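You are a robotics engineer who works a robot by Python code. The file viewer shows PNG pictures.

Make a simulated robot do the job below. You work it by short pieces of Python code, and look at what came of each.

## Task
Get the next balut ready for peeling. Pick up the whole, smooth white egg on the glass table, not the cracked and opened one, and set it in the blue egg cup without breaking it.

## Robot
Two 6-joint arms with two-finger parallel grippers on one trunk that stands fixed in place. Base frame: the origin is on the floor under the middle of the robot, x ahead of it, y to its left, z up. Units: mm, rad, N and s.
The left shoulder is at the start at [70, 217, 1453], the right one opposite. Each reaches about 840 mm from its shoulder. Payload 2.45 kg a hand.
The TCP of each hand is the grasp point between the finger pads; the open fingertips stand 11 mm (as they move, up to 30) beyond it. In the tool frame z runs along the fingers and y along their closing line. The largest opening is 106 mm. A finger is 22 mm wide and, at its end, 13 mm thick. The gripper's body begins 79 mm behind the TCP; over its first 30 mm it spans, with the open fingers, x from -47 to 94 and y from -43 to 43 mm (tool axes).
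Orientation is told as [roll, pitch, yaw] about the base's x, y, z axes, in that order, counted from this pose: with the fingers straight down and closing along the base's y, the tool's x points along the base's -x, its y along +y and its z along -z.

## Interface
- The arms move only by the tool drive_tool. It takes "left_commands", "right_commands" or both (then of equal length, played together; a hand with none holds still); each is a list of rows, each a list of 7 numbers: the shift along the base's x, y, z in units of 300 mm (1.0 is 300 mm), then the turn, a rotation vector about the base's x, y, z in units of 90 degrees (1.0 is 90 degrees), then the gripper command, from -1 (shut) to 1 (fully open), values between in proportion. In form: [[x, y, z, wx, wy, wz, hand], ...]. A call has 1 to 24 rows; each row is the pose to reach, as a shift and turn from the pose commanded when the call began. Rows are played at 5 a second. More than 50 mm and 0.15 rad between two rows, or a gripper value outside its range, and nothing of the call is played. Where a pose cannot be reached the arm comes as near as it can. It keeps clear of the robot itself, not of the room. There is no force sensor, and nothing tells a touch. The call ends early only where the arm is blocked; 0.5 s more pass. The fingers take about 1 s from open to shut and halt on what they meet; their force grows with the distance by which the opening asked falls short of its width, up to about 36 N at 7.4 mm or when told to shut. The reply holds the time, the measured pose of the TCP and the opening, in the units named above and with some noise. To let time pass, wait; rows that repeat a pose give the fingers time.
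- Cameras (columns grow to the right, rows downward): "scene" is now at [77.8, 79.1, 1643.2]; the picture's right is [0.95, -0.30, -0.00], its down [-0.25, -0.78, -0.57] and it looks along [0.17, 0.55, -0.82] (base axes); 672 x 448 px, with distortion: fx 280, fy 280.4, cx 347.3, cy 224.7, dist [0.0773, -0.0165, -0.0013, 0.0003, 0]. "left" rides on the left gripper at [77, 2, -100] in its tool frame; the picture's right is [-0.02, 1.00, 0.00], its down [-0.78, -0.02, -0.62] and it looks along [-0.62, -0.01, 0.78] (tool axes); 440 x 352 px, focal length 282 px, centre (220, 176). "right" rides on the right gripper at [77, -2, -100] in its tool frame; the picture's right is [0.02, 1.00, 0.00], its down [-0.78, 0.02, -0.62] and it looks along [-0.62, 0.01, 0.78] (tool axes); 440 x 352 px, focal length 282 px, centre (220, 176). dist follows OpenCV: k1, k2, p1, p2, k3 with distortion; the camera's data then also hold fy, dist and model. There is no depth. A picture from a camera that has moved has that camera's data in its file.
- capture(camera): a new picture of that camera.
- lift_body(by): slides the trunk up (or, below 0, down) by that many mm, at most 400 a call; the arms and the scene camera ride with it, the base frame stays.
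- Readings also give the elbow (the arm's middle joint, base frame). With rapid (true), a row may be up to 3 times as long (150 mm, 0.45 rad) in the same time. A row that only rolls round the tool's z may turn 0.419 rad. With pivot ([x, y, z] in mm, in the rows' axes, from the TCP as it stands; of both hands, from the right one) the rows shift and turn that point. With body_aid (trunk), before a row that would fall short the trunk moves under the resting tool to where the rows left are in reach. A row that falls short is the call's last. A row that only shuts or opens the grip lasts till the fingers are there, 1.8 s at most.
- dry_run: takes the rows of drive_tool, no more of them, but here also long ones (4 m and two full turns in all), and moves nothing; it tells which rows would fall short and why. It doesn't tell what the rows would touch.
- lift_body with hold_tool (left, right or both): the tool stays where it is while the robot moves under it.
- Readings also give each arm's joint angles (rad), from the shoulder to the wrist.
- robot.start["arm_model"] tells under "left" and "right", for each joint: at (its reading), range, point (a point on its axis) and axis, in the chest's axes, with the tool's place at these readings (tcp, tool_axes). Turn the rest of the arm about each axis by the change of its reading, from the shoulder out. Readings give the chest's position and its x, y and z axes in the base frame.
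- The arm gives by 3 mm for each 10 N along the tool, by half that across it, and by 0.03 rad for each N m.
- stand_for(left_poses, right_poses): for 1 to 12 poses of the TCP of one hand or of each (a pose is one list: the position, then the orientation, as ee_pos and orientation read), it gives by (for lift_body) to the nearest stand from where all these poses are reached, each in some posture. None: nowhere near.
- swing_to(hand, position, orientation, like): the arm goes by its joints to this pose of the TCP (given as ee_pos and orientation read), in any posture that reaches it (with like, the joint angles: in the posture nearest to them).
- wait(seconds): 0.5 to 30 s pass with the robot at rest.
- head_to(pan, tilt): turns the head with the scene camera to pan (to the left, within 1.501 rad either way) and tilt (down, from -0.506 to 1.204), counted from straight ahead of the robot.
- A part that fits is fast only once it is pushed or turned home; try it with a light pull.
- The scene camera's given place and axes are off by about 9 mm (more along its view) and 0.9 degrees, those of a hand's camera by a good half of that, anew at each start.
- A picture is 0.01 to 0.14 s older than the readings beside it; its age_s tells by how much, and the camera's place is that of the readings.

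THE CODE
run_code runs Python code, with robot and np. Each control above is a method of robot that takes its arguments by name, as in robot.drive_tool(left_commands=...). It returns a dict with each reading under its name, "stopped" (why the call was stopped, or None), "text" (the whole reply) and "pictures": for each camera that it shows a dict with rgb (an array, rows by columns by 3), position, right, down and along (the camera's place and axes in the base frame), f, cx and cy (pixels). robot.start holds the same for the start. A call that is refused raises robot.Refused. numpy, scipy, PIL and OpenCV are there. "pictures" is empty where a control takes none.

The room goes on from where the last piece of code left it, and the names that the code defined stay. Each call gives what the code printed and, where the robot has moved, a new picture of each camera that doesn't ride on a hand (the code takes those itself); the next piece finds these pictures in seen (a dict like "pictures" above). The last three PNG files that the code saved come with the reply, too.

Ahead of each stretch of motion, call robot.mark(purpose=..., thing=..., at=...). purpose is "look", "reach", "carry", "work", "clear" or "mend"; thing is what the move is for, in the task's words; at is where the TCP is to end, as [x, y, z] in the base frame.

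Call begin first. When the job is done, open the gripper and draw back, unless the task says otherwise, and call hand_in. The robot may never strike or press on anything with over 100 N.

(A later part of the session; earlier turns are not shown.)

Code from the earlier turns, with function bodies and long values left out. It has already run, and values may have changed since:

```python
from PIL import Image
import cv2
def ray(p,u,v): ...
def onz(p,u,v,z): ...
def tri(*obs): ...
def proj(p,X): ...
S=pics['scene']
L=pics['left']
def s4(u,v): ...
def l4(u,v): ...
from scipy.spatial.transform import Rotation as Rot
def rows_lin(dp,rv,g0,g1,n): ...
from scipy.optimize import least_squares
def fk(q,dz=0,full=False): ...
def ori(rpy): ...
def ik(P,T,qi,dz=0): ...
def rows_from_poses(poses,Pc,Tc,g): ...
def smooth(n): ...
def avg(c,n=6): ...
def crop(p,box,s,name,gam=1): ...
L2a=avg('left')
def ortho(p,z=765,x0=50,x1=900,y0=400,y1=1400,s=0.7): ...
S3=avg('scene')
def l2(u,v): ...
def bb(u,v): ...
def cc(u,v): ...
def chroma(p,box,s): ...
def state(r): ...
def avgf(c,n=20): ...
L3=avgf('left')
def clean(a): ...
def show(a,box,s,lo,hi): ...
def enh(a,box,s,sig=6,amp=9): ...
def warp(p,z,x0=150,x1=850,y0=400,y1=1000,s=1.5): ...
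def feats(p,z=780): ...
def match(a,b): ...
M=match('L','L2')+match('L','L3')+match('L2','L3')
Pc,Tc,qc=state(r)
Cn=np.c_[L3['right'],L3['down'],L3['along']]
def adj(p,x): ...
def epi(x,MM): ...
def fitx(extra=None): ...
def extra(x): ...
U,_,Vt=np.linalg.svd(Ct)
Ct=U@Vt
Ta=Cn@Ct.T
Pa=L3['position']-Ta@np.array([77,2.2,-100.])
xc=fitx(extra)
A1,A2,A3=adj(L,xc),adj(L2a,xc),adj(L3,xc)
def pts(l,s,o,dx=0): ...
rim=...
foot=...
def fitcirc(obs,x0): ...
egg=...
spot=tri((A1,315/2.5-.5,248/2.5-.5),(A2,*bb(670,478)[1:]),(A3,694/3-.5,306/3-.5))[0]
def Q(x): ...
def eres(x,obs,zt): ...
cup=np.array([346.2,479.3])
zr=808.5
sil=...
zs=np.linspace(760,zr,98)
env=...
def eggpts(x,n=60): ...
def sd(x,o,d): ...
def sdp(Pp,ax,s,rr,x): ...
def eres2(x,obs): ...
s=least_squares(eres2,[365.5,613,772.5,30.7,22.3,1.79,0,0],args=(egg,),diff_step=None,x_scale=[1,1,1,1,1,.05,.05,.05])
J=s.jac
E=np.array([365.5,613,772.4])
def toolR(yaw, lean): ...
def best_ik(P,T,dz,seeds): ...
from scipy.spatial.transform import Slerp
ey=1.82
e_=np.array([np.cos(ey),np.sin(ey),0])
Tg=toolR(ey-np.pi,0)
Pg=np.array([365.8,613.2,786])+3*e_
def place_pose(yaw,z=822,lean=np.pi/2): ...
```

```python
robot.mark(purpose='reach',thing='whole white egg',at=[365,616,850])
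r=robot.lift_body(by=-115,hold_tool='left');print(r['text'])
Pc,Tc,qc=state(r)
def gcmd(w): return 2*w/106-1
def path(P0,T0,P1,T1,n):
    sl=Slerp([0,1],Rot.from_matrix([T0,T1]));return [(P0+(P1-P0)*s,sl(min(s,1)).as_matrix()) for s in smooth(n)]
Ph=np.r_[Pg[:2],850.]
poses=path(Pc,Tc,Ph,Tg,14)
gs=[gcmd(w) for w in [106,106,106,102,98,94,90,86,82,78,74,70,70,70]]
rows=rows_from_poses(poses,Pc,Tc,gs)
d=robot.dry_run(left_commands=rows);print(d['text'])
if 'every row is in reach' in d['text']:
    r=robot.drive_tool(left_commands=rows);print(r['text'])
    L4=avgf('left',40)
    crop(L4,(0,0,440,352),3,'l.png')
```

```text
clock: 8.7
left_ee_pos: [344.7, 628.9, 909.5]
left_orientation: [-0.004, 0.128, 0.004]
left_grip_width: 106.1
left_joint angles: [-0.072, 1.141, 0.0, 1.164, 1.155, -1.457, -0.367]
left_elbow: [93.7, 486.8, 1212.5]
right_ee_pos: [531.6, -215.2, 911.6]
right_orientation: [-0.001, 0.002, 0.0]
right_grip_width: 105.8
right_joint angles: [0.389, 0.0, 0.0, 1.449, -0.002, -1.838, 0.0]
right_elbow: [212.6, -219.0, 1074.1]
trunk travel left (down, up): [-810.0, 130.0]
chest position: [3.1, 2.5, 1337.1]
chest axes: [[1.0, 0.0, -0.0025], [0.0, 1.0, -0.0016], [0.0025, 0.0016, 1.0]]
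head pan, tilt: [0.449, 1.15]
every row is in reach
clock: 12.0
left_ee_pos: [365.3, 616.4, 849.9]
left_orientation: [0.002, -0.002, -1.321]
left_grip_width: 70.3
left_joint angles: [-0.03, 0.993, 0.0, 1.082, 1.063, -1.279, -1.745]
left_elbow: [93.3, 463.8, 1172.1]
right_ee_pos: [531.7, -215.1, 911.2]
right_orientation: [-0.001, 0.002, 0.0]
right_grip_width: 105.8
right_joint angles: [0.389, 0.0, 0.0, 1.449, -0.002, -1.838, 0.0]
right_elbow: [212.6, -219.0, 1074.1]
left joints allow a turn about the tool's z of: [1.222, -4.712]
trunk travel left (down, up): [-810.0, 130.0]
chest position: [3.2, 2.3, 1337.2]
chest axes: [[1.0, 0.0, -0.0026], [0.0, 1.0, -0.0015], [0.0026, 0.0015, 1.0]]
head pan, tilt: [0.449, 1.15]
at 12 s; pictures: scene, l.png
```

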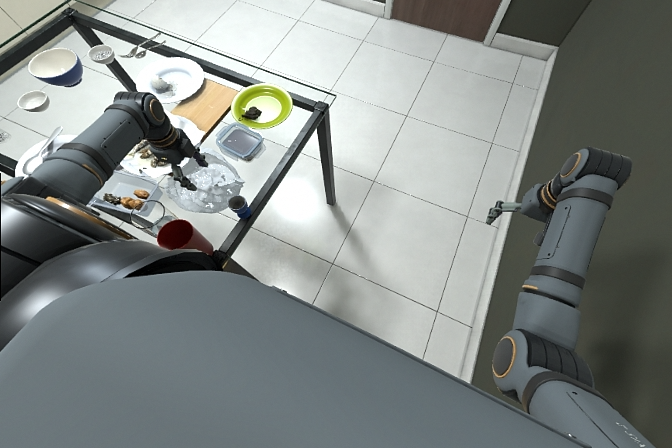

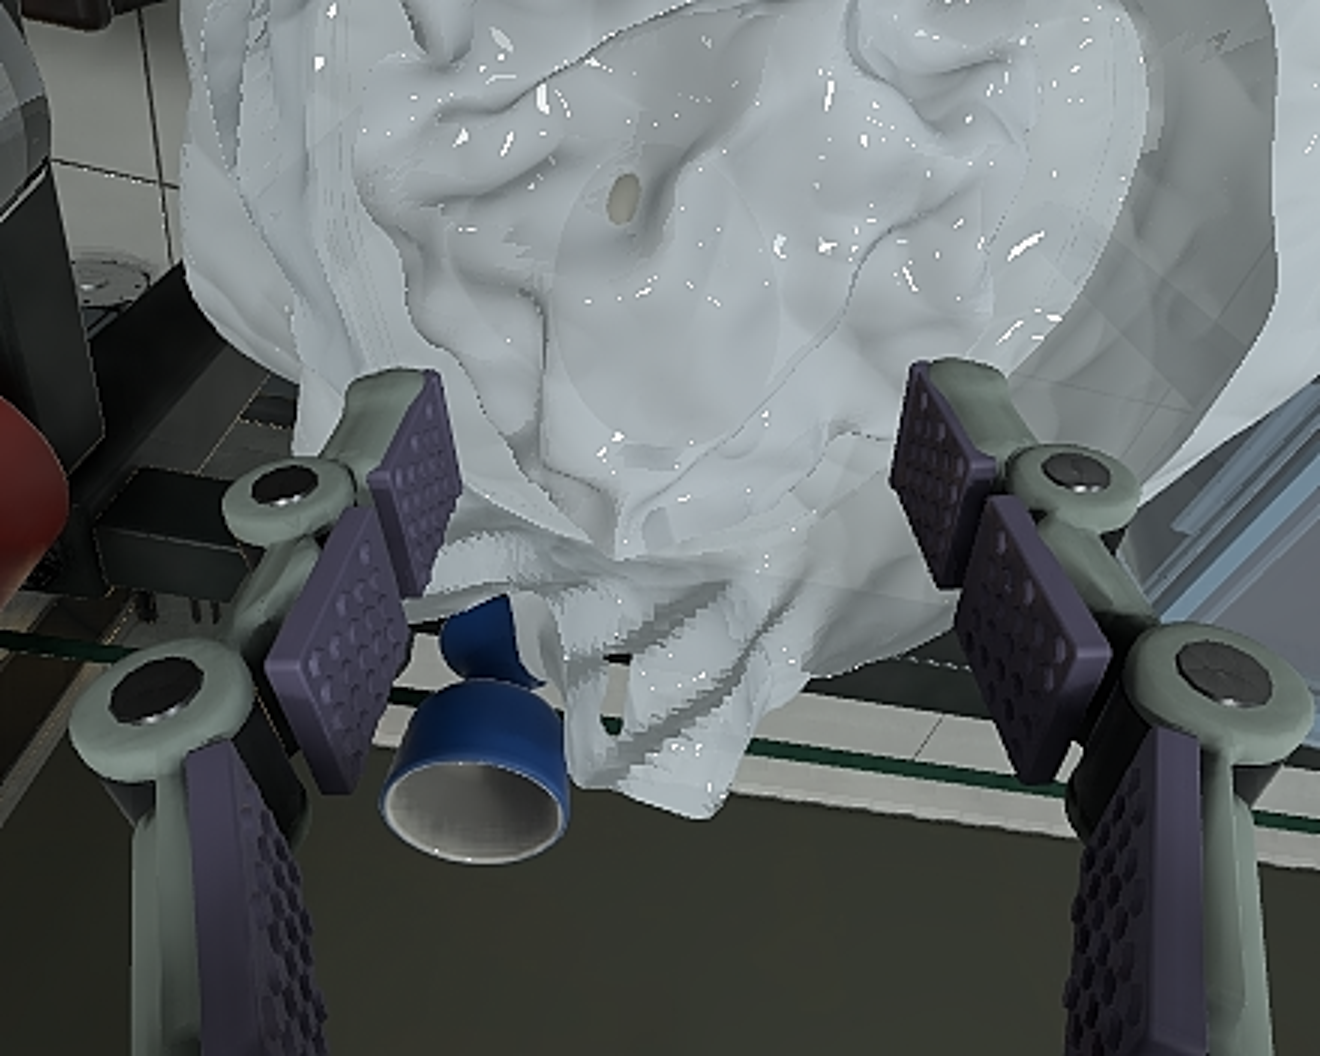

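```python
A4=adj(L4,xc)
print('spot pred',proj(A4,spot),'seen',np.array([624,198])/3-.5)
Image.fromarray(enh(L4['f32'],(170,35,280,165),9,3,8)).save('a.png')
im=cv2.resize(L4['rgb'][190:295,118:200],None,fx=10,fy=10,interpolation=cv2.INTER_CUBIC)
im=((im/255.)**.7*255).astype(np.uint8)
for a in np.linspace(0,6.28,24):
    u,v=proj(A4,[cup[0]+23.6*np.cos(a),cup[1]+23.6*np.sin(a),zr]);cv2.circle(im,(int((u-118+.5)*10),int((v-190+.5)*10)),3,(255,0,0),-1)
Image.fromarray(im).save('b.png')
im=np.hstack([cv2.resize(L4['rgb'][110:210,100:170],None,fx=9,fy=9,interpolation=cv2.INTER_CUBIC),cv2.resize(L4['rgb'][110:210,285:355],None,fx=9,fy=9,interpolation=cv2.INTER_CUBIC)])
Image.fromarray(((im/255.)**.6*255).astype(np.uint8)).save('c.png')
```

```text
spot pred [206.22865434  67.81066971] seen [207.5  65.5]
at 12 s; pictures: a.png, b.png, c.png
```

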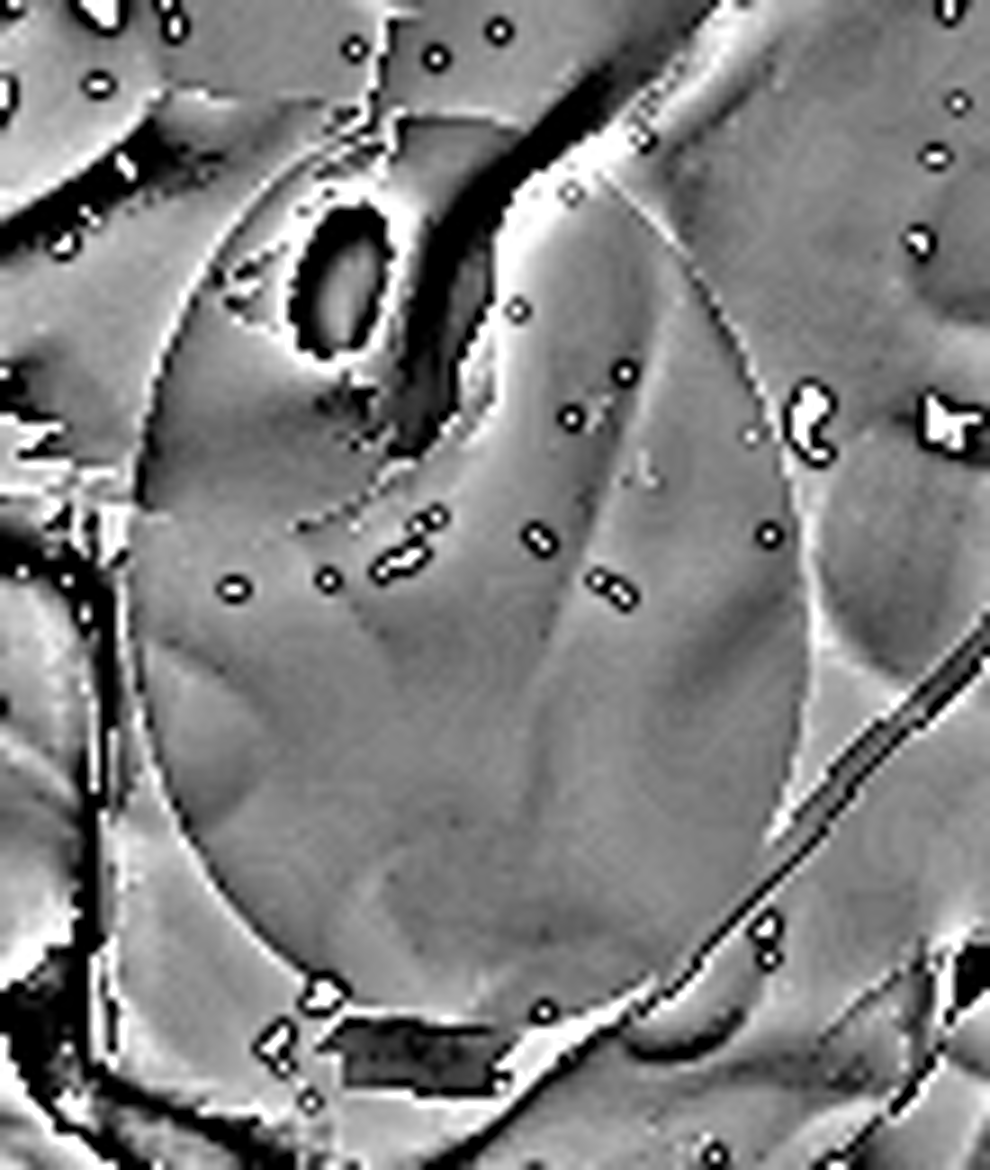

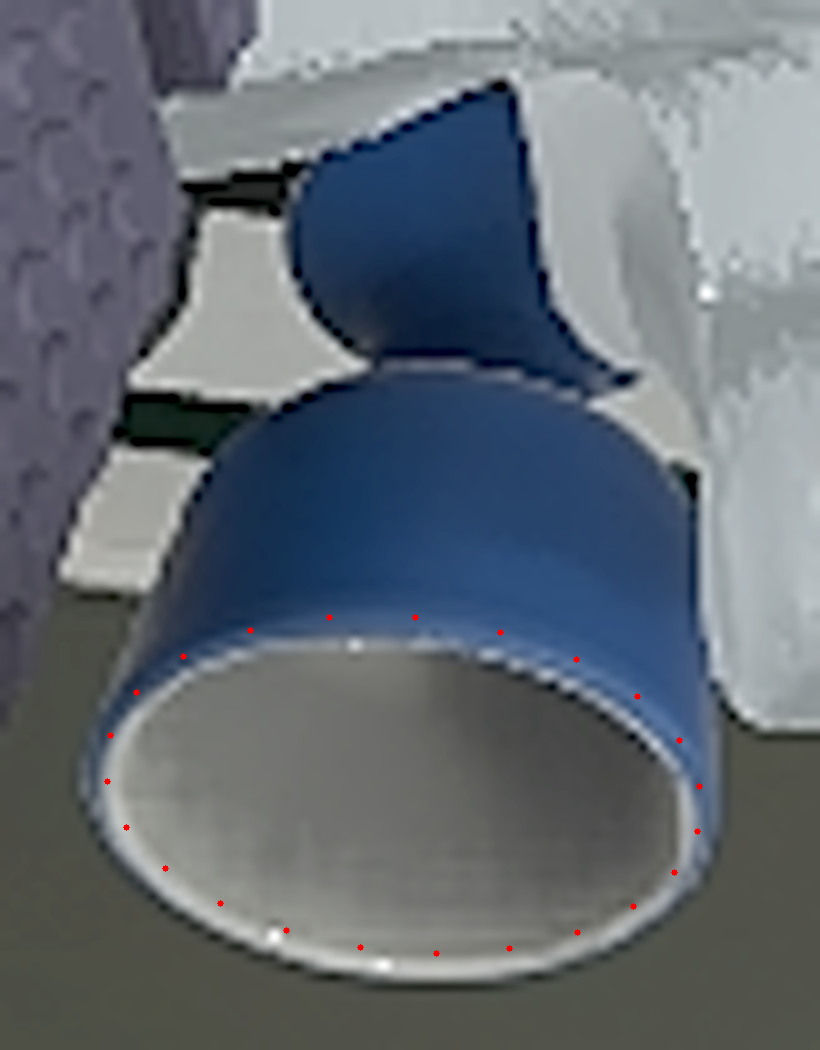

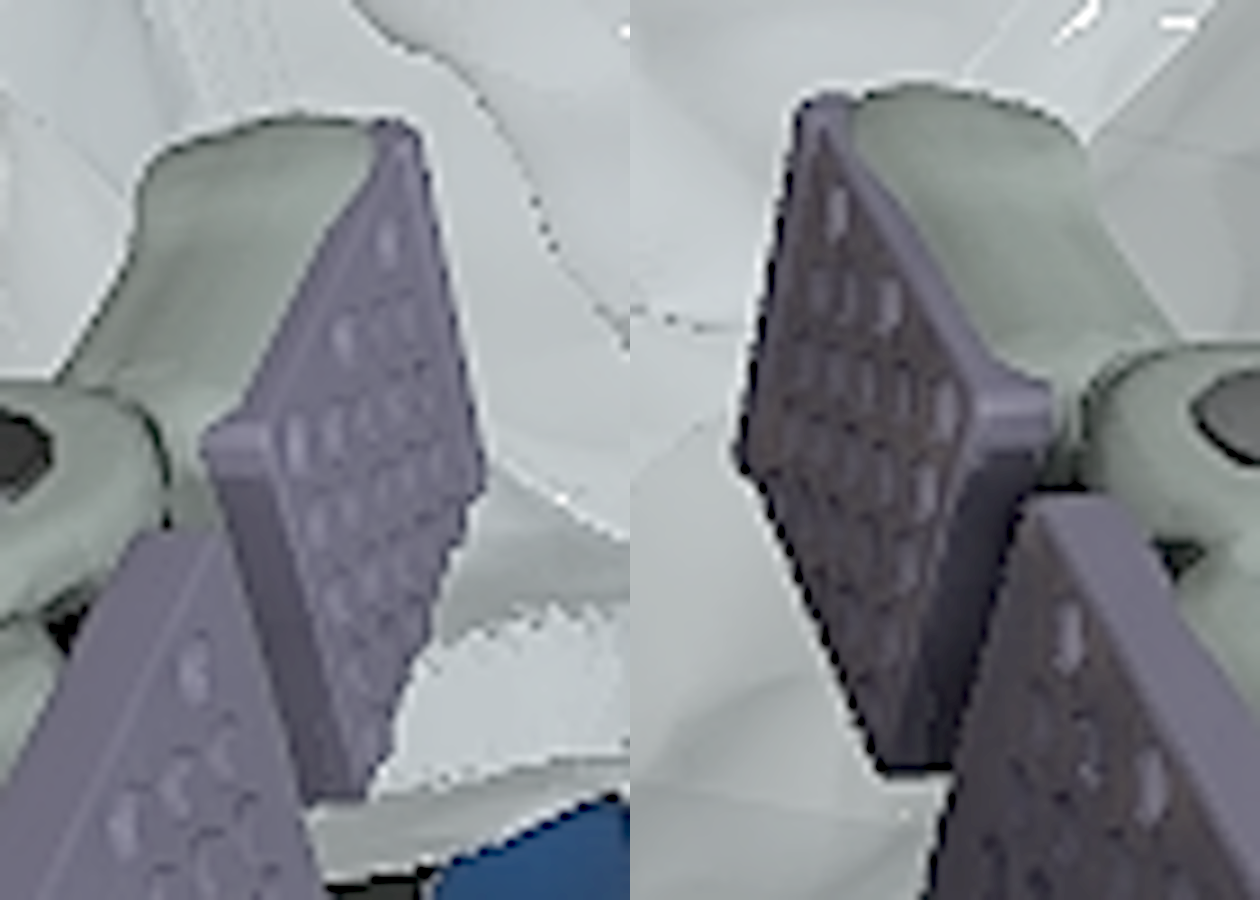

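```python
RAW={'1':L,'2':L2a,'3':L3,'4':L4}
rimo={'3':rim[0][1],'1':rim[1][1],'2':rim[2][1],'4':pts([(103,780),(125,720),(180,675),(260,645),(355,638),(450,645),(550,675),(640,725),(690,785),(700,840),(675,900),(610,945),(520,970),(430,975),(330,958),(230,920),(150,865)],10,(118,190))}
footo={'3':foot[0][1],'1':foot[1][1],'2':foot[2][1],'4':pts([(300,175),(286,235),(298,295),(335,340)],10,(118,190))}
eggo={'3':egg[0][1],'1':egg[1][1],'4':pts([(132,590),(137,500),(158,390),(200,290),(260,200),(330,145),(430,118),(500,125),(610,188),(690,275),(750,370),(788,480),(805,600),(805,720),(775,830),(640,990),(300,970),(230,900),(175,810),(143,710)],9,(170,35))}
spo={'1':(315/2.5-.5,248/2.5-.5),'2':bb(670,478)[1:],'3':(694/3-.5,306/3-.5),'4':(170+341/9-.5,35+280/9-.5)}
def toolpose(p):
    C=np.c_[p['right'],p['down'],p['along']];T=C@Ct.T;return p['position']-T@np.array([77,2.2,-100.]),T
P4,T4=toolpose(L4);print(P4,r['left_ee_pos'])
pad4=pts([(418,130),(486,475),(268,440),(365,795)],9,(100,110))+pts([(800,108),(738,455),(978,412),(880,768)],9,(285,110),630)
def allres(y,split=False):
    x=y[:6];V={k:adj(p,x) for k,p in RAW.items()}
    c=y[6:12];sp=y[12:15];eg=y[15:23];zt4,zb4=y[23:25];ax=eggpts(eg)[0]
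    o={}
    o['epi']=epi(x,M[::3])/1.5;o['prior']=np.r_[x[:3]/.008,x[3:5]/4,x[5]/8];o['pad']=extra(x)/1.5
    o['rim']=np.array([np.linalg.norm(onz(V[k],u,v,c[2])[:2]-c[:2])-c[3] for k,l in rimo.items() for u,v in l])/1.5
    o['foot']=np.array([np.linalg.norm(onz(V[k],u,v,c[4])[:2]-c[:2])-c[5] for k,l in footo.items() for u,v in l])/2
    o['spot']=np.concatenate([proj(V[k],sp)-uv for k,uv in spo.items()])/.7
    o['egg']=np.r_[[sd(eg,*ray(V[k],u,v)) for k,l in eggo.items() for u,v in l],sdp((sp-eg[:3])[None],ax,0,0,eg)]/.7
    tp=[(sx*11,sy*35.15,z) for sy in (-1,1) for z in (zt4,zb4) for sx in (1,-1)]
    o['pad4']=np.concatenate([proj(V['4'],P4+T4@np.array(t))-uv for t,uv in zip(tp,pad4)])/3
    return o if split else np.concatenate(list(o.values()))
y0=np.r_[xc,cup,zr,23.6,750,20.8,spot,366,613.4,773,30.6,23,1.85,0,.1,25,-5]
s=least_squares(allres,y0,loss='soft_l1',x_scale=np.r_[[.01]*3,[2]*3,[1]*14,[.05]*3,1,1],max_nfev=25)
y=s.x;np.set_printoptions(suppress=True)
print('cam',y[:6].round(4),'\ncup',y[6:12].round(1),'\nspot',y[12:15].round(1),'\negg',y[15:23].round(2),'\npad z',y[23:].round(1))
for k,v in allres(y,True).items(): print(k,np.sqrt(np.mean(v**2)).round(2))
```

```text
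[366.9119836  615.90650732 849.15518277] [365.3, 616.4, 849.9]
cam [-0.0032  0.0109 -0.0003 -4.2171 -1.5595 12.2311] 
cup [346.4 481.3 811.6  23.1 751.3  20.8] 
spot [353.4 635.7 783.2] 
egg [366.68 613.47 773.33  30.76  23.14   1.92  -0.08   0.1 ] 
pad z [24.  -2.9]
epi 0.79
prior 0.97
pad 0.92
rim 0.35
foot 0.3
spot 0.24
egg 0.29
pad4 0.59
at 12 s; pictures: none, as the robot has not moved
```

```python
xc=y[:6].copy();cup=y[6:8].copy();zr=y[8];eg=y[15:23].copy()
ey=1.91;e_=np.array([np.cos(ey),np.sin(ey),0])
Tg=toolR(ey-np.pi,0);Pg=np.r_[eg[:2],788.]+2*e_
def now():
    p=avgf('left',15);P,T=toolpose(p);return p,P,T
Pt=np.r_[Pg[:2],814.]
poses=path(P4,T4,Pt,Tg,7)
rows=rows_from_poses(poses,P4,T4,gcmd(70))
robot.mark(purpose='reach',thing='whole white egg',at=Pg.round().tolist())
r=robot.drive_tool(left_commands=rows);print(r['stopped'],r['left_ee_pos'],r['left_orientation'],r['left_grip_width'])
L5,P5,T5=now();print(P5,Pt)
A5=adj(L5,xc);print('spot pred',proj(A5,y[12:15])*3+1.5)
crop(L5,(0,0,440,352),3,'l.png')
```

```text
None [363.4, 615.7, 814.2] [-0.002, -0.002, -1.234] 70.3
[364.93313524 613.12162856 812.91668018] [366.0101393  615.35648562 814.        ]
spot pred [650.56788737 260.05146578]
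at 14 s; pictures: scene, l.png
```

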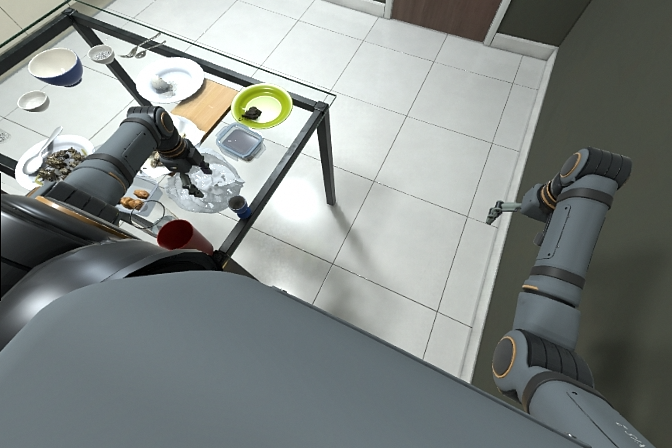

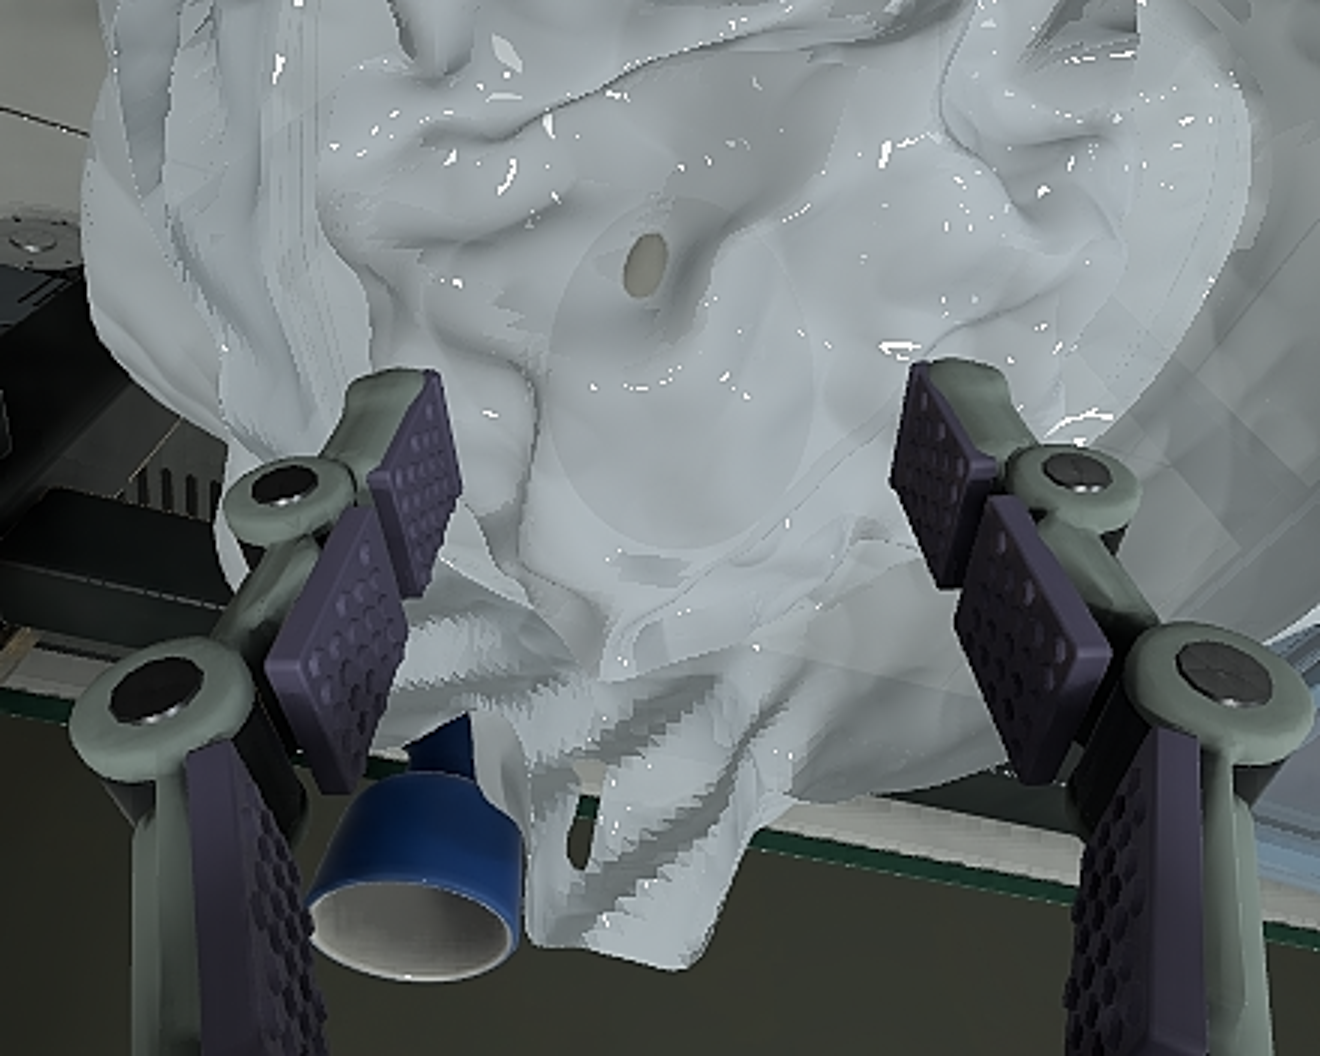

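```python
def eggfit_rel(p,outline):
    A=adj(p,xc)
    f=lambda c: np.array([sd(np.r_[c,eg[3:]],*ray(A,u,v)) for u,v in outline])
    s=least_squares(f,eg[:3]);P,T=toolpose(p);return s.x.round(1),(T.T@(s.x-P)).round(1),np.std(s.fun).round(2)
print(eggfit_rel(L5,pts([(547,390),(552,320),(578,250),(620,210),(675,197),(760,235),(800,300),(815,380),(800,470),(740,535),(680,548),(620,535),(570,480)],3,(0,0))))
dp=np.array([0.3,1.0,-13.])
rows=[list(dp*s/300)+[0,0,0,gcmd(70)] for s in (.25,.5,.75,1)]
r=robot.drive_tool(left_commands=rows);print(r['stopped'],r['left_ee_pos'],r['left_orientation'],r['left_grip_width'])
L6,P6,T6=now();print(P6)
A6=adj(L6,xc);print('spot pred',proj(A6,y[12:15])*3+1.5)
crop(L6,(0,0,440,352),3,'l.png')
```

```text
(array([365.9, 613.1, 772.8]), array([-0.1,  0.9, 40.1]), np.float64(0.36))
None [364.0, 616.8, 802.0] [0.0, -0.004, -1.234] 70.3
[364.02242392 616.22041529 801.46564926]
spot pred [649.80943597 315.2744182 ]
at 15 s; pictures: scene, l.png
```

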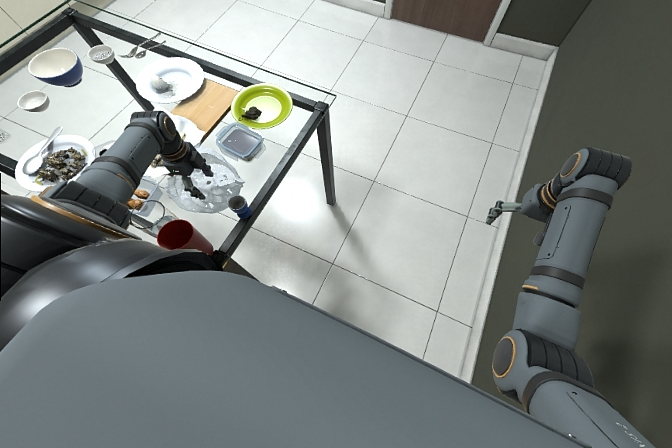

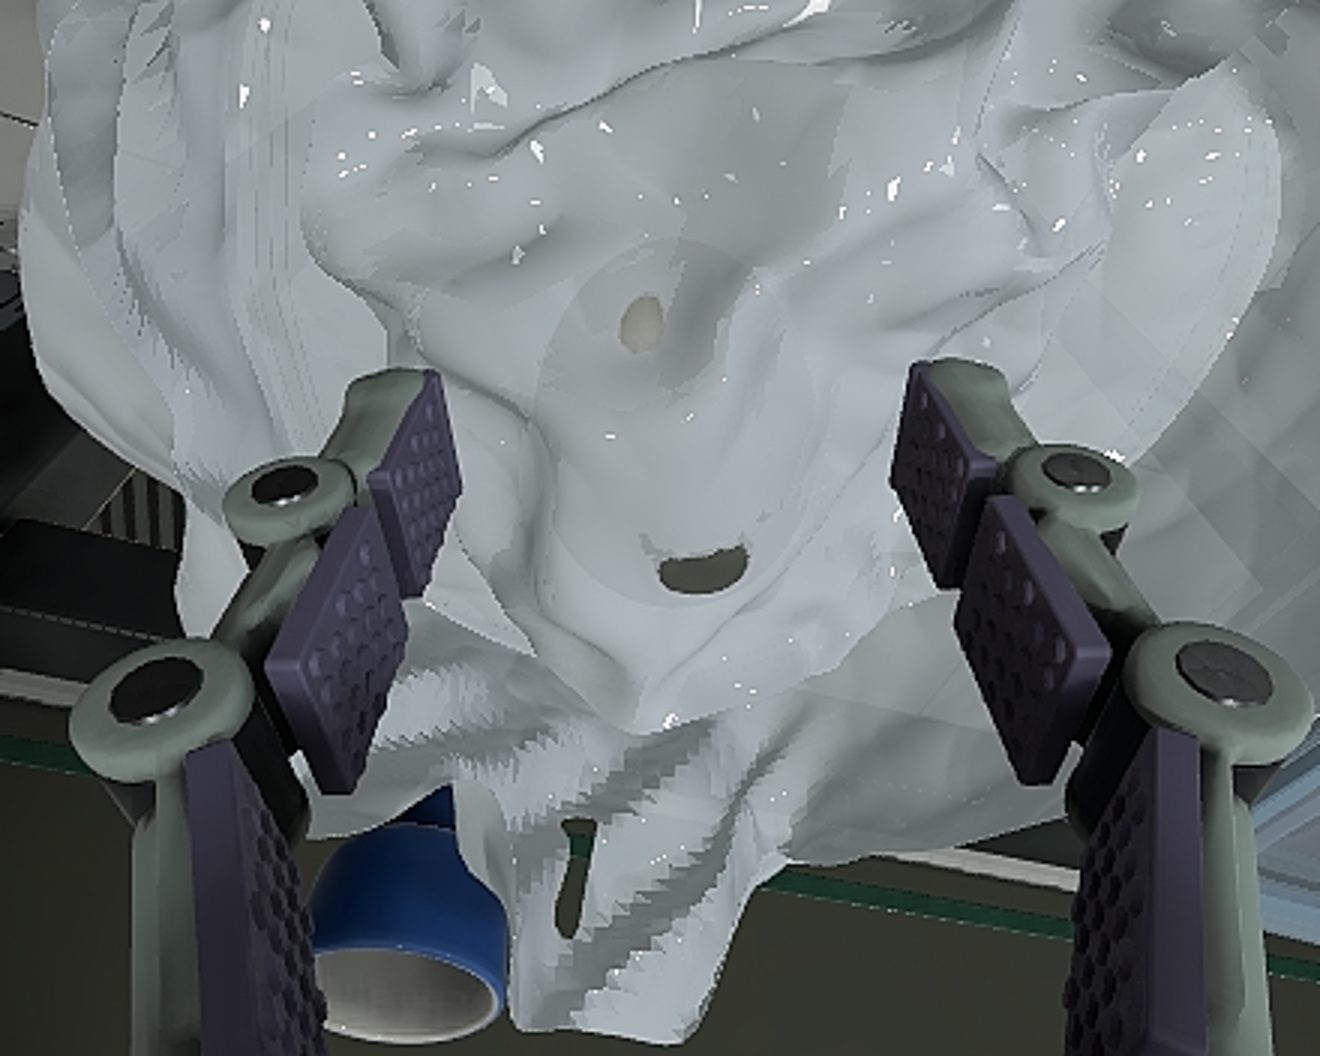

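```python
def cl(p,box,s,name,lo=110,hi=195,clahe=True):
    g=(p['f32'] if 'f32' in p else p['rgb'].astype(float)).mean(2).astype('f4')[box[1]:box[3],box[0]:box[2]]
    g=cv2.resize(g,None,fx=s,fy=s,interpolation=cv2.INTER_CUBIC)
    gc=np.clip(g,lo-20,hi)
    if clahe: g=gc+1.2*(gc-cv2.GaussianBlur(gc,(0,0),8*s))
    Image.fromarray((np.clip((g-lo)/(hi-lo),0,1)*255).astype(np.uint8)).save(name)
cl(L3,(80,0,355,245),5,'a.png',105,200)
cl(L4,(55,0,440,285),4,'b.png',105,195)
cl(L6,(0,0,440,352),3,'c.png',105,190)
```

```text
at 15 s; pictures: a.png, b.png, c.png
```

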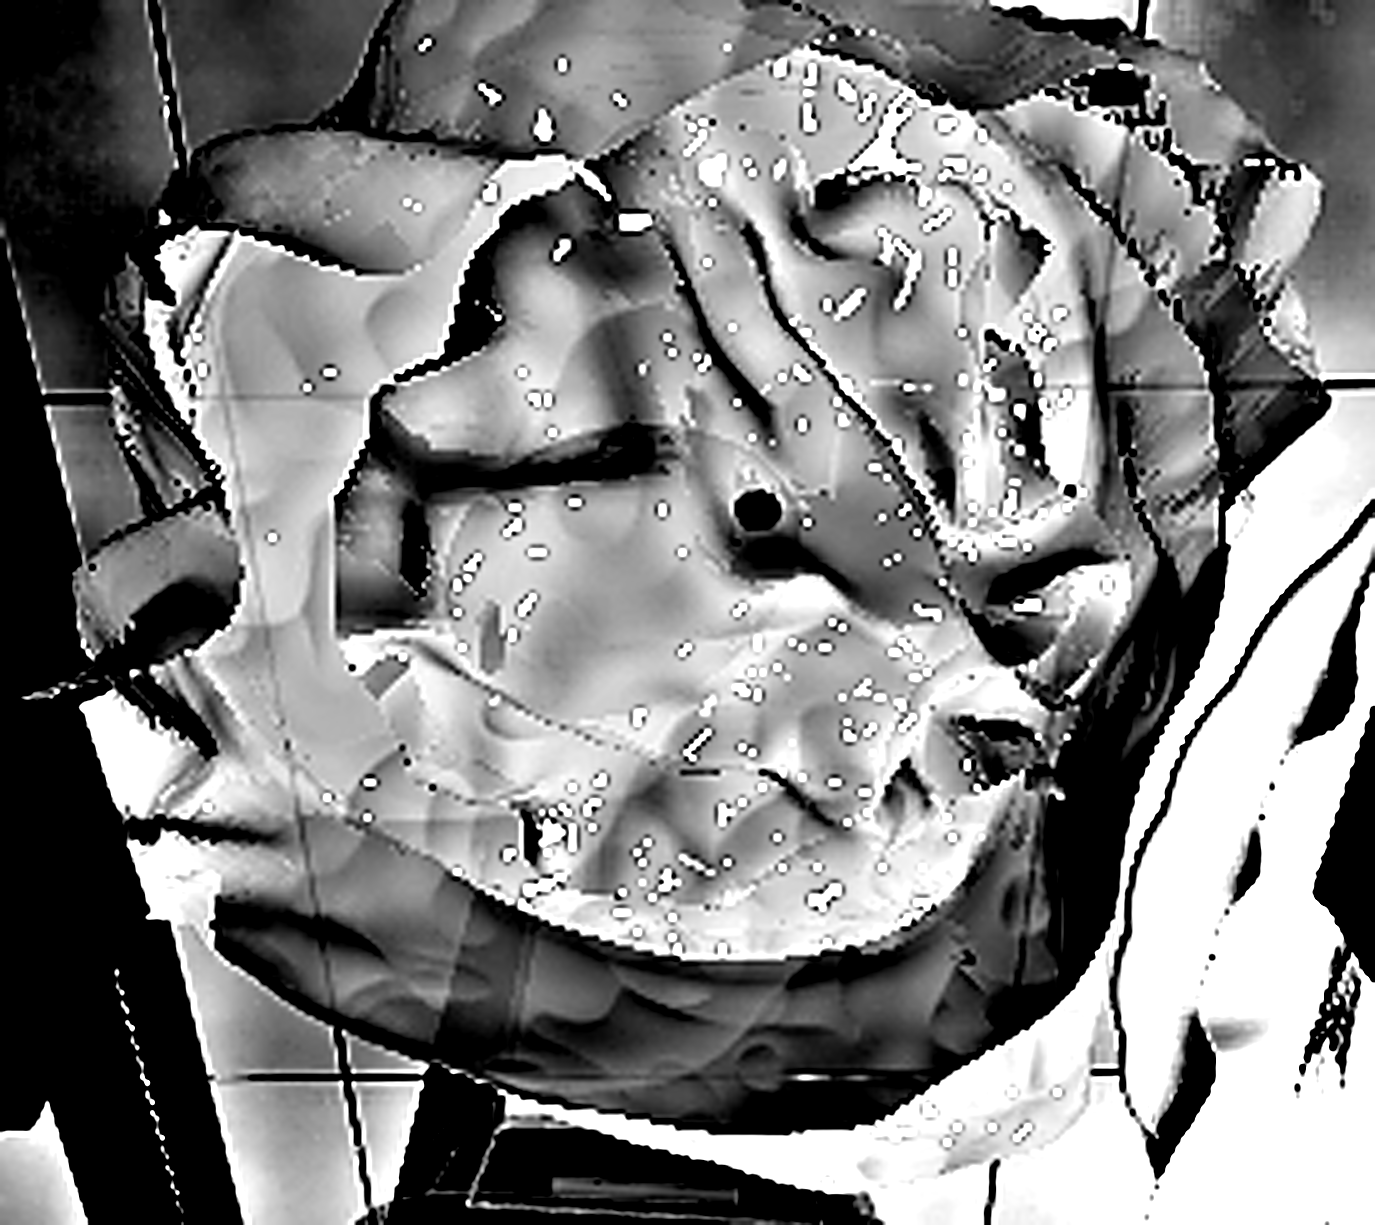

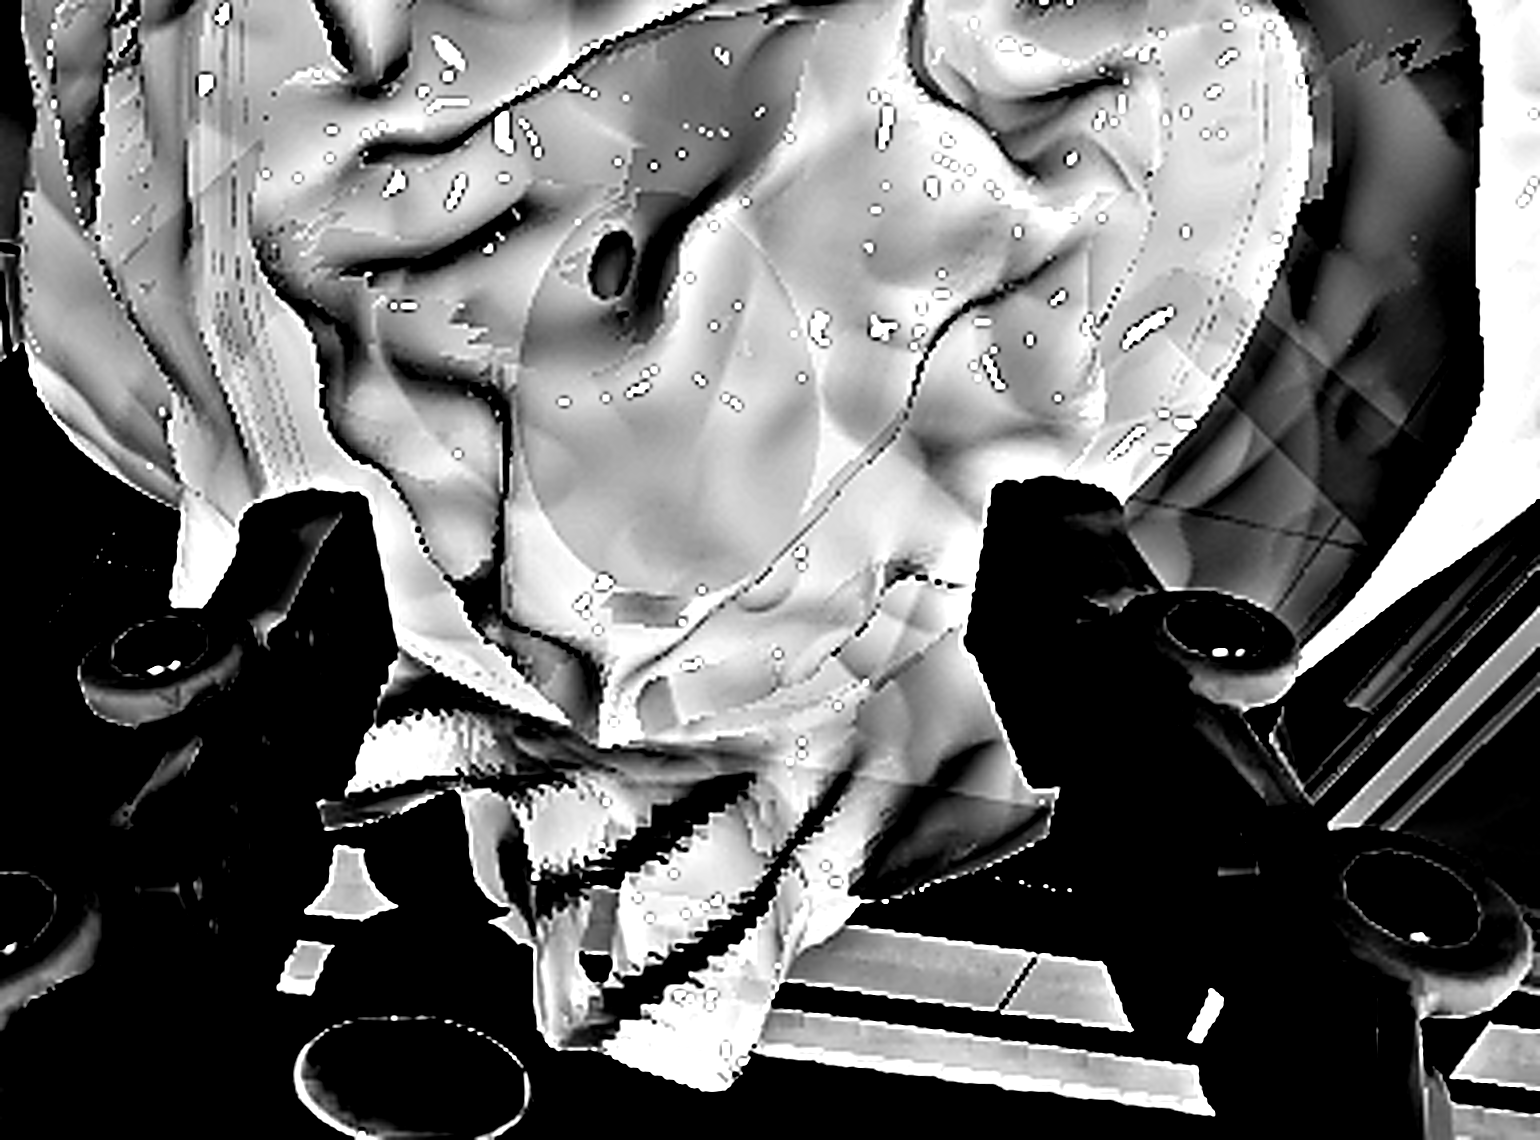

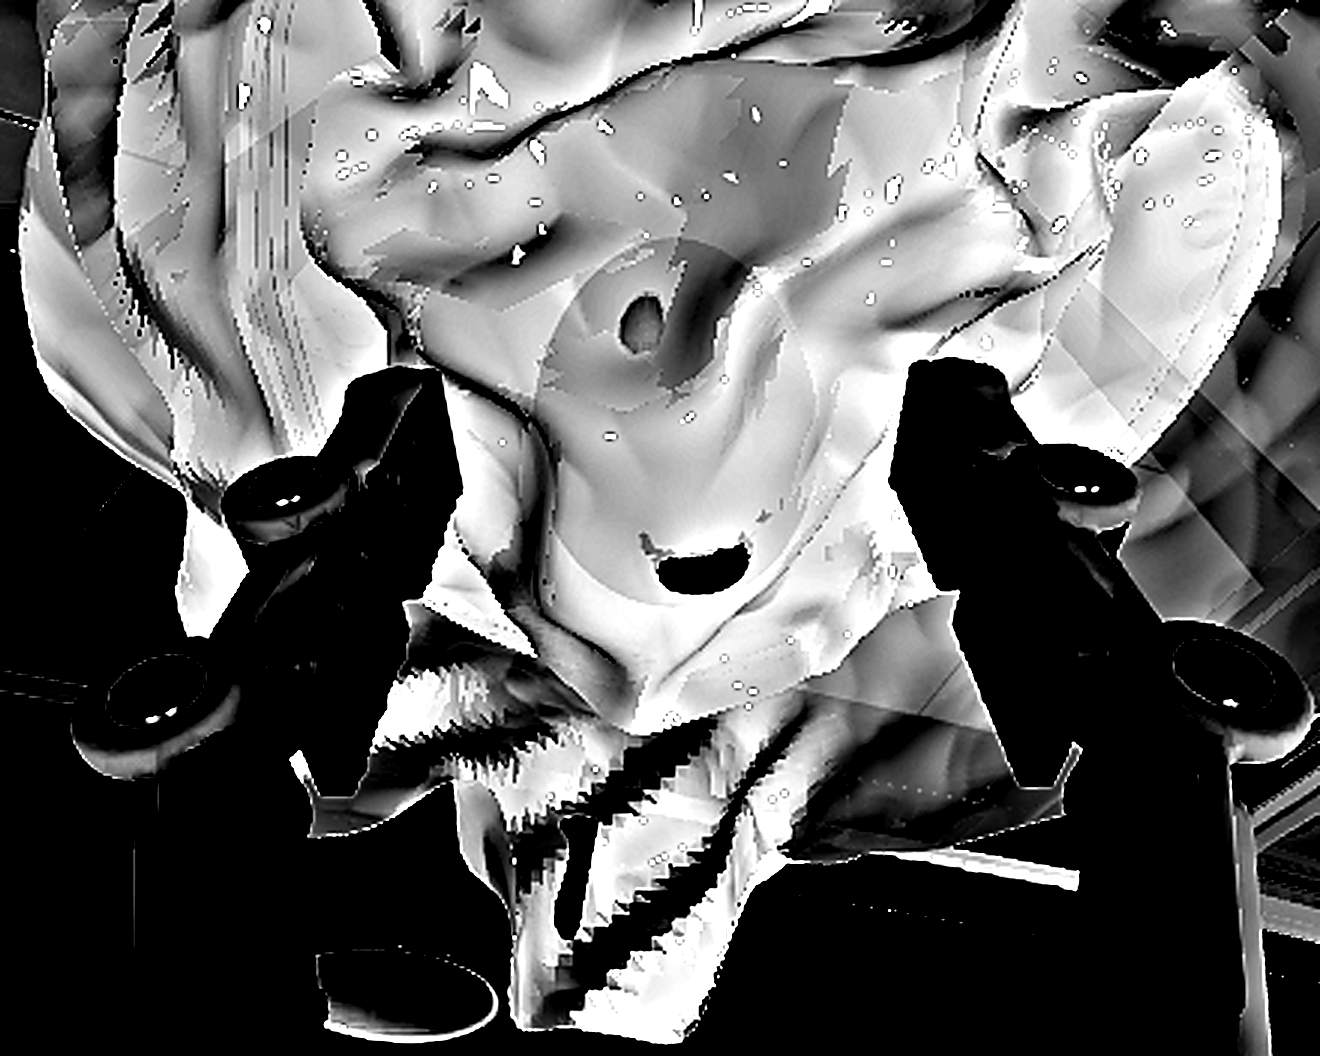

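```python
A1,A2,A3,A4,A5,A6=[adj(p,xc) for p in (L,L2a,L3,L4,L5,L6)]
def t3(A,u,v): return (A,u/3-.5,v/3-.5)
def a5(u,v): return (A3,80+u/5-.5,v/5-.5)
def b4(u,v): return (A4,55+u/4-.5,v/4-.5)
print('rect patch',tri(t3(A3,535,380),t3(A4,648,458),t3(A5,650,570)))
print('small patch',tri(a5(383,675),b4(660,700)))
print('corner',tri(a5(338,634),b4(608,738)))
print('fold junction',tri(a5(425,495),b4(500,612)))
print('ridge end',tri(a5(665,440),b4(500,395)))
print('edge kink',tri(a5(378,395),b4(478,600)))
print('edge kink2',tri(a5(445,345),b4(375,465)))
print('edge -x',tri(a5(580,170),b4(258,245)))
print('dark bit +x',tri(a5(528,815),b4(900,575)))
print('ridge +x',tri(a5(765,772),b4(965,305)))
print('ridge +x end',tri(a5(850,828),b4(1075,248)))
print('long fold end',tri(a5(745,225),b4(368,152)))
print('fold2 end',tri(a5(665,240),b4(345,272)))
print('handle tip',tri(t3(A4,705,820),t3(A5,690,968),(A2,*bb(22,770)[1:])))
g=L3['f32'].mean(2)
for u0,u1 in [(92,100),(122,145),(160,180),(185,200),(205,225),(235,250),(262,275),(288,296),(303,318),(328,338),(350,360)]:
    pr=g[70:86,u0:u1];pr=np.median(pr,1);print(u0,u1,(pr-np.convolve(np.pad(pr,2,'edge'),np.ones(5)/5,'valid')).round(1)[4:12])
ims=[]
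for p in (S,S3):
    c=proj(p,[370,610,780]).astype(int);ims.append(cv2.resize(p['rgb'][c[1]-36:c[1]+36,c[0]-40:c[0]+40],None,fx=9,fy=9,interpolation=cv2.INTER_CUBIC))
Image.fromarray(((np.hstack(ims)/255.)**2*255).astype(np.uint8)).save('a.png')
L6b,_,_=now();crop(L6b,(0,0,440,352),3,'l.png');print(np.abs(L6b['f32']-L6['f32']).mean())
```

```text
rect patch (array([366.9, 594.4, 801.3]), [np.float64(0.2), np.float64(0.4), np.float64(0.2)])
small patch (array([374.1, 576.6, 798.9]), [np.float64(0.2), np.float64(0.2)])
corner (array([366.3, 571.3, 803.4]), [np.float64(0.6), np.float64(0.6)])
fold junction (array([346.9, 585.8, 796.2]), [np.float64(0.0), np.float64(0.0)])
ridge end (array([340.7, 620.8, 795.9]), [np.float64(1.5), np.float64(1.5)])
edge kink (array([340.1, 574.1, 774.1]), [np.float64(3.2), np.float64(3.2)])
edge kink2 (array([326.4, 590.1, 773.4]), [np.float64(4.4), np.float64(4.4)])
edge -x (array([303.4, 612.5, 754.5]), [np.float64(5.7), np.float64(5.7)])
dark bit +x (array([412.3, 594. , 775.2]), [np.float64(0.2), np.float64(0.2)])
ridge +x (array([406.5, 638.1, 770.4]), [np.float64(0.2), np.float64(0.2)])
ridge +x end (array([412.1, 652.6, 783.8]), [np.float64(0.7), np.float64(0.7)])
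long fold end (array([315.5, 634.5, 754. ]), [np.float64(0.0), np.float64(0.0)])
fold2 end (array([315.9, 621.6, 769.3]), [np.float64(0.2), np.float64(0.2)])
handle tip (array([398.9, 513.8, 824.7]), [np.float64(1.4), np.float64(2.3), np.float64(3.2)])
92 100 [ -0.2  -0.8  -3.5  12.6  31.1 -57.1 -12.9  25.7]
122 145 [ 0.4  0.1 -0.4  1.1  0.1 -4.   1.9  1.3]
160 180 [-0.7  0.4  0.7  0.4 -0.1 -0.7  0.4  0.8]
185 200 [-2.  -0.2  0.7  0.4 -1.1 -0.5 -0.4 -0.8]
205 225 [ 0.   0.2  1.9  2.4 -1.9 -0.3 -0.2 -1.3]
235 250 [-0.2 -3.  -1.   1.8 -0.3  0.5 -0.1  0.1]
262 275 [-0.3 -1.1 -1.1  2.2  0.2 -1.8  0.2  0.8]
288 296 [-0.7  1.7  4.1 -8.1  2.6  0.8  0.3 -1.2]
303 318 [ -0.2   3.4   0.  -10.7   5.6   1.   -1.    0.7]
328 338 [ 1.2  5.8 -6.2 -5.7  6.1  3.3 -1.9 -1.7]
350 360 [ 15.2  54.8 -92.9  -4.7  32.2   3.   -1.1   0.5]
1.3130549816345272
at 15 s; pictures: a.png, l.png
```

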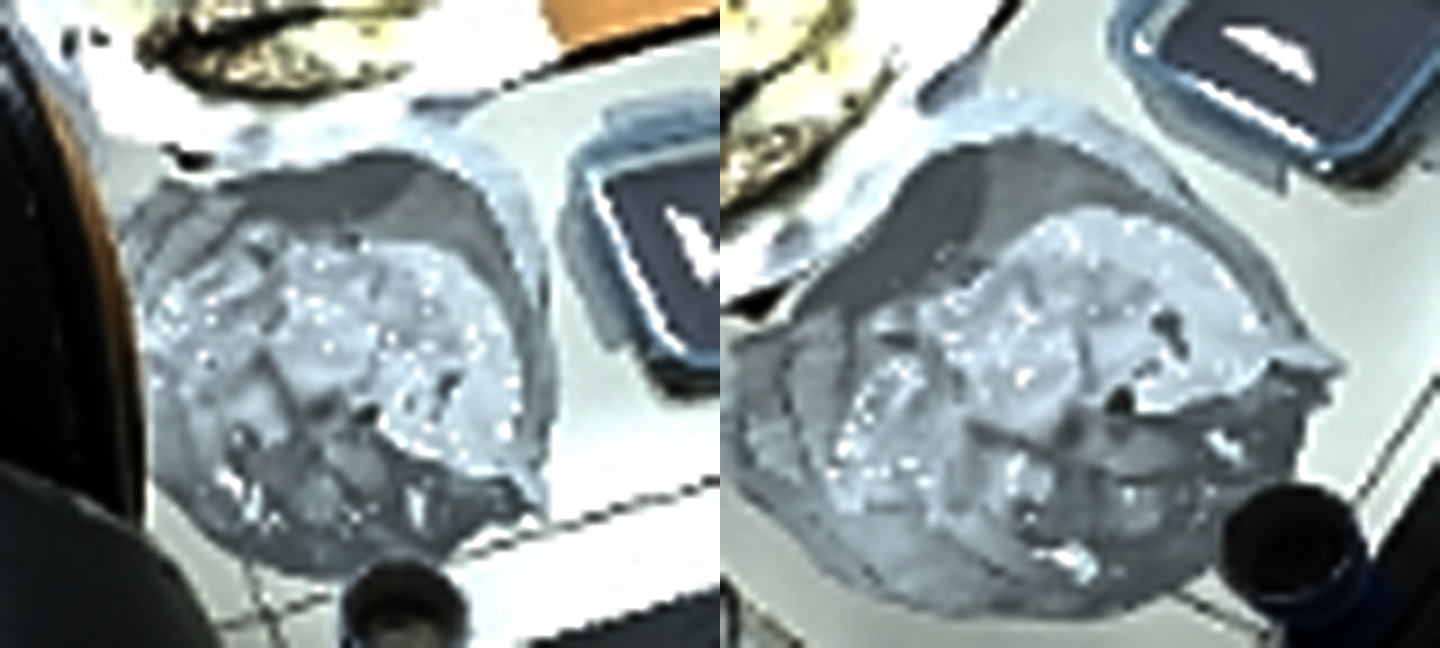

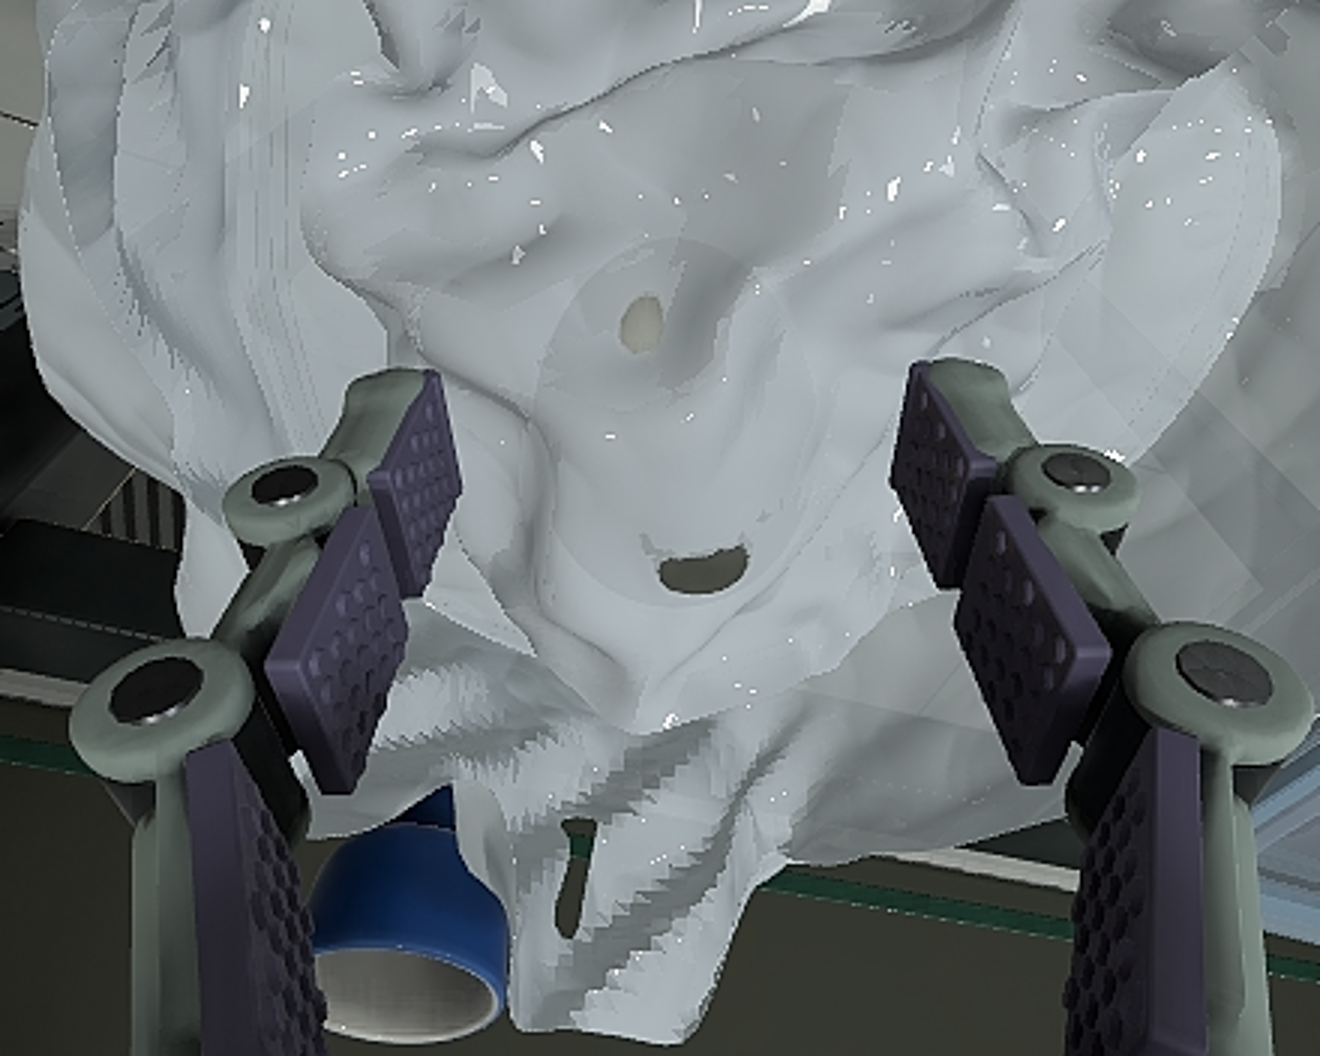

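```python
P6,T6=toolpose(L6)
wp=[[0,0,8],[0,-2,20],[1,-10,31],[2,-24,36],[3,-36,36],[3.5,-41,35]]
rows=[list(np.array(w)/300)+[0,0,0,gcmd(70)] for w in wp]
robot.mark(purpose='reach',thing='plastic film over the whole egg',at=[368,575,836])
r=robot.drive_tool(left_commands=rows);print(r['stopped'],r['left_ee_pos'],r['left_orientation'],r['left_grip_width'])
L7,P7,T7=now();print(P7)
A7=adj(L7,xc)
for n,X in [('spot',y[12:15]),('peak',[366.3,571.3,803.4]),('egg',eg[:3])]: print(n,proj(A7,X)*3+1.5)
crop(L7,(0,0,440,352),3,'l.png')
cl(L7,(100,0,360,200),5,'a.png',105,195)
```

```text
None [368.3, 576.5, 835.8] [-0.002, -0.004, -1.234] 70.3
[370.32307877 576.27398976 836.34121136]
spot [695.60762943 -63.95169829]
peak [642.23022677 419.28952973]
egg [722.69649411 117.04343095]
at 18 s; pictures: scene, l.png, a.png
```

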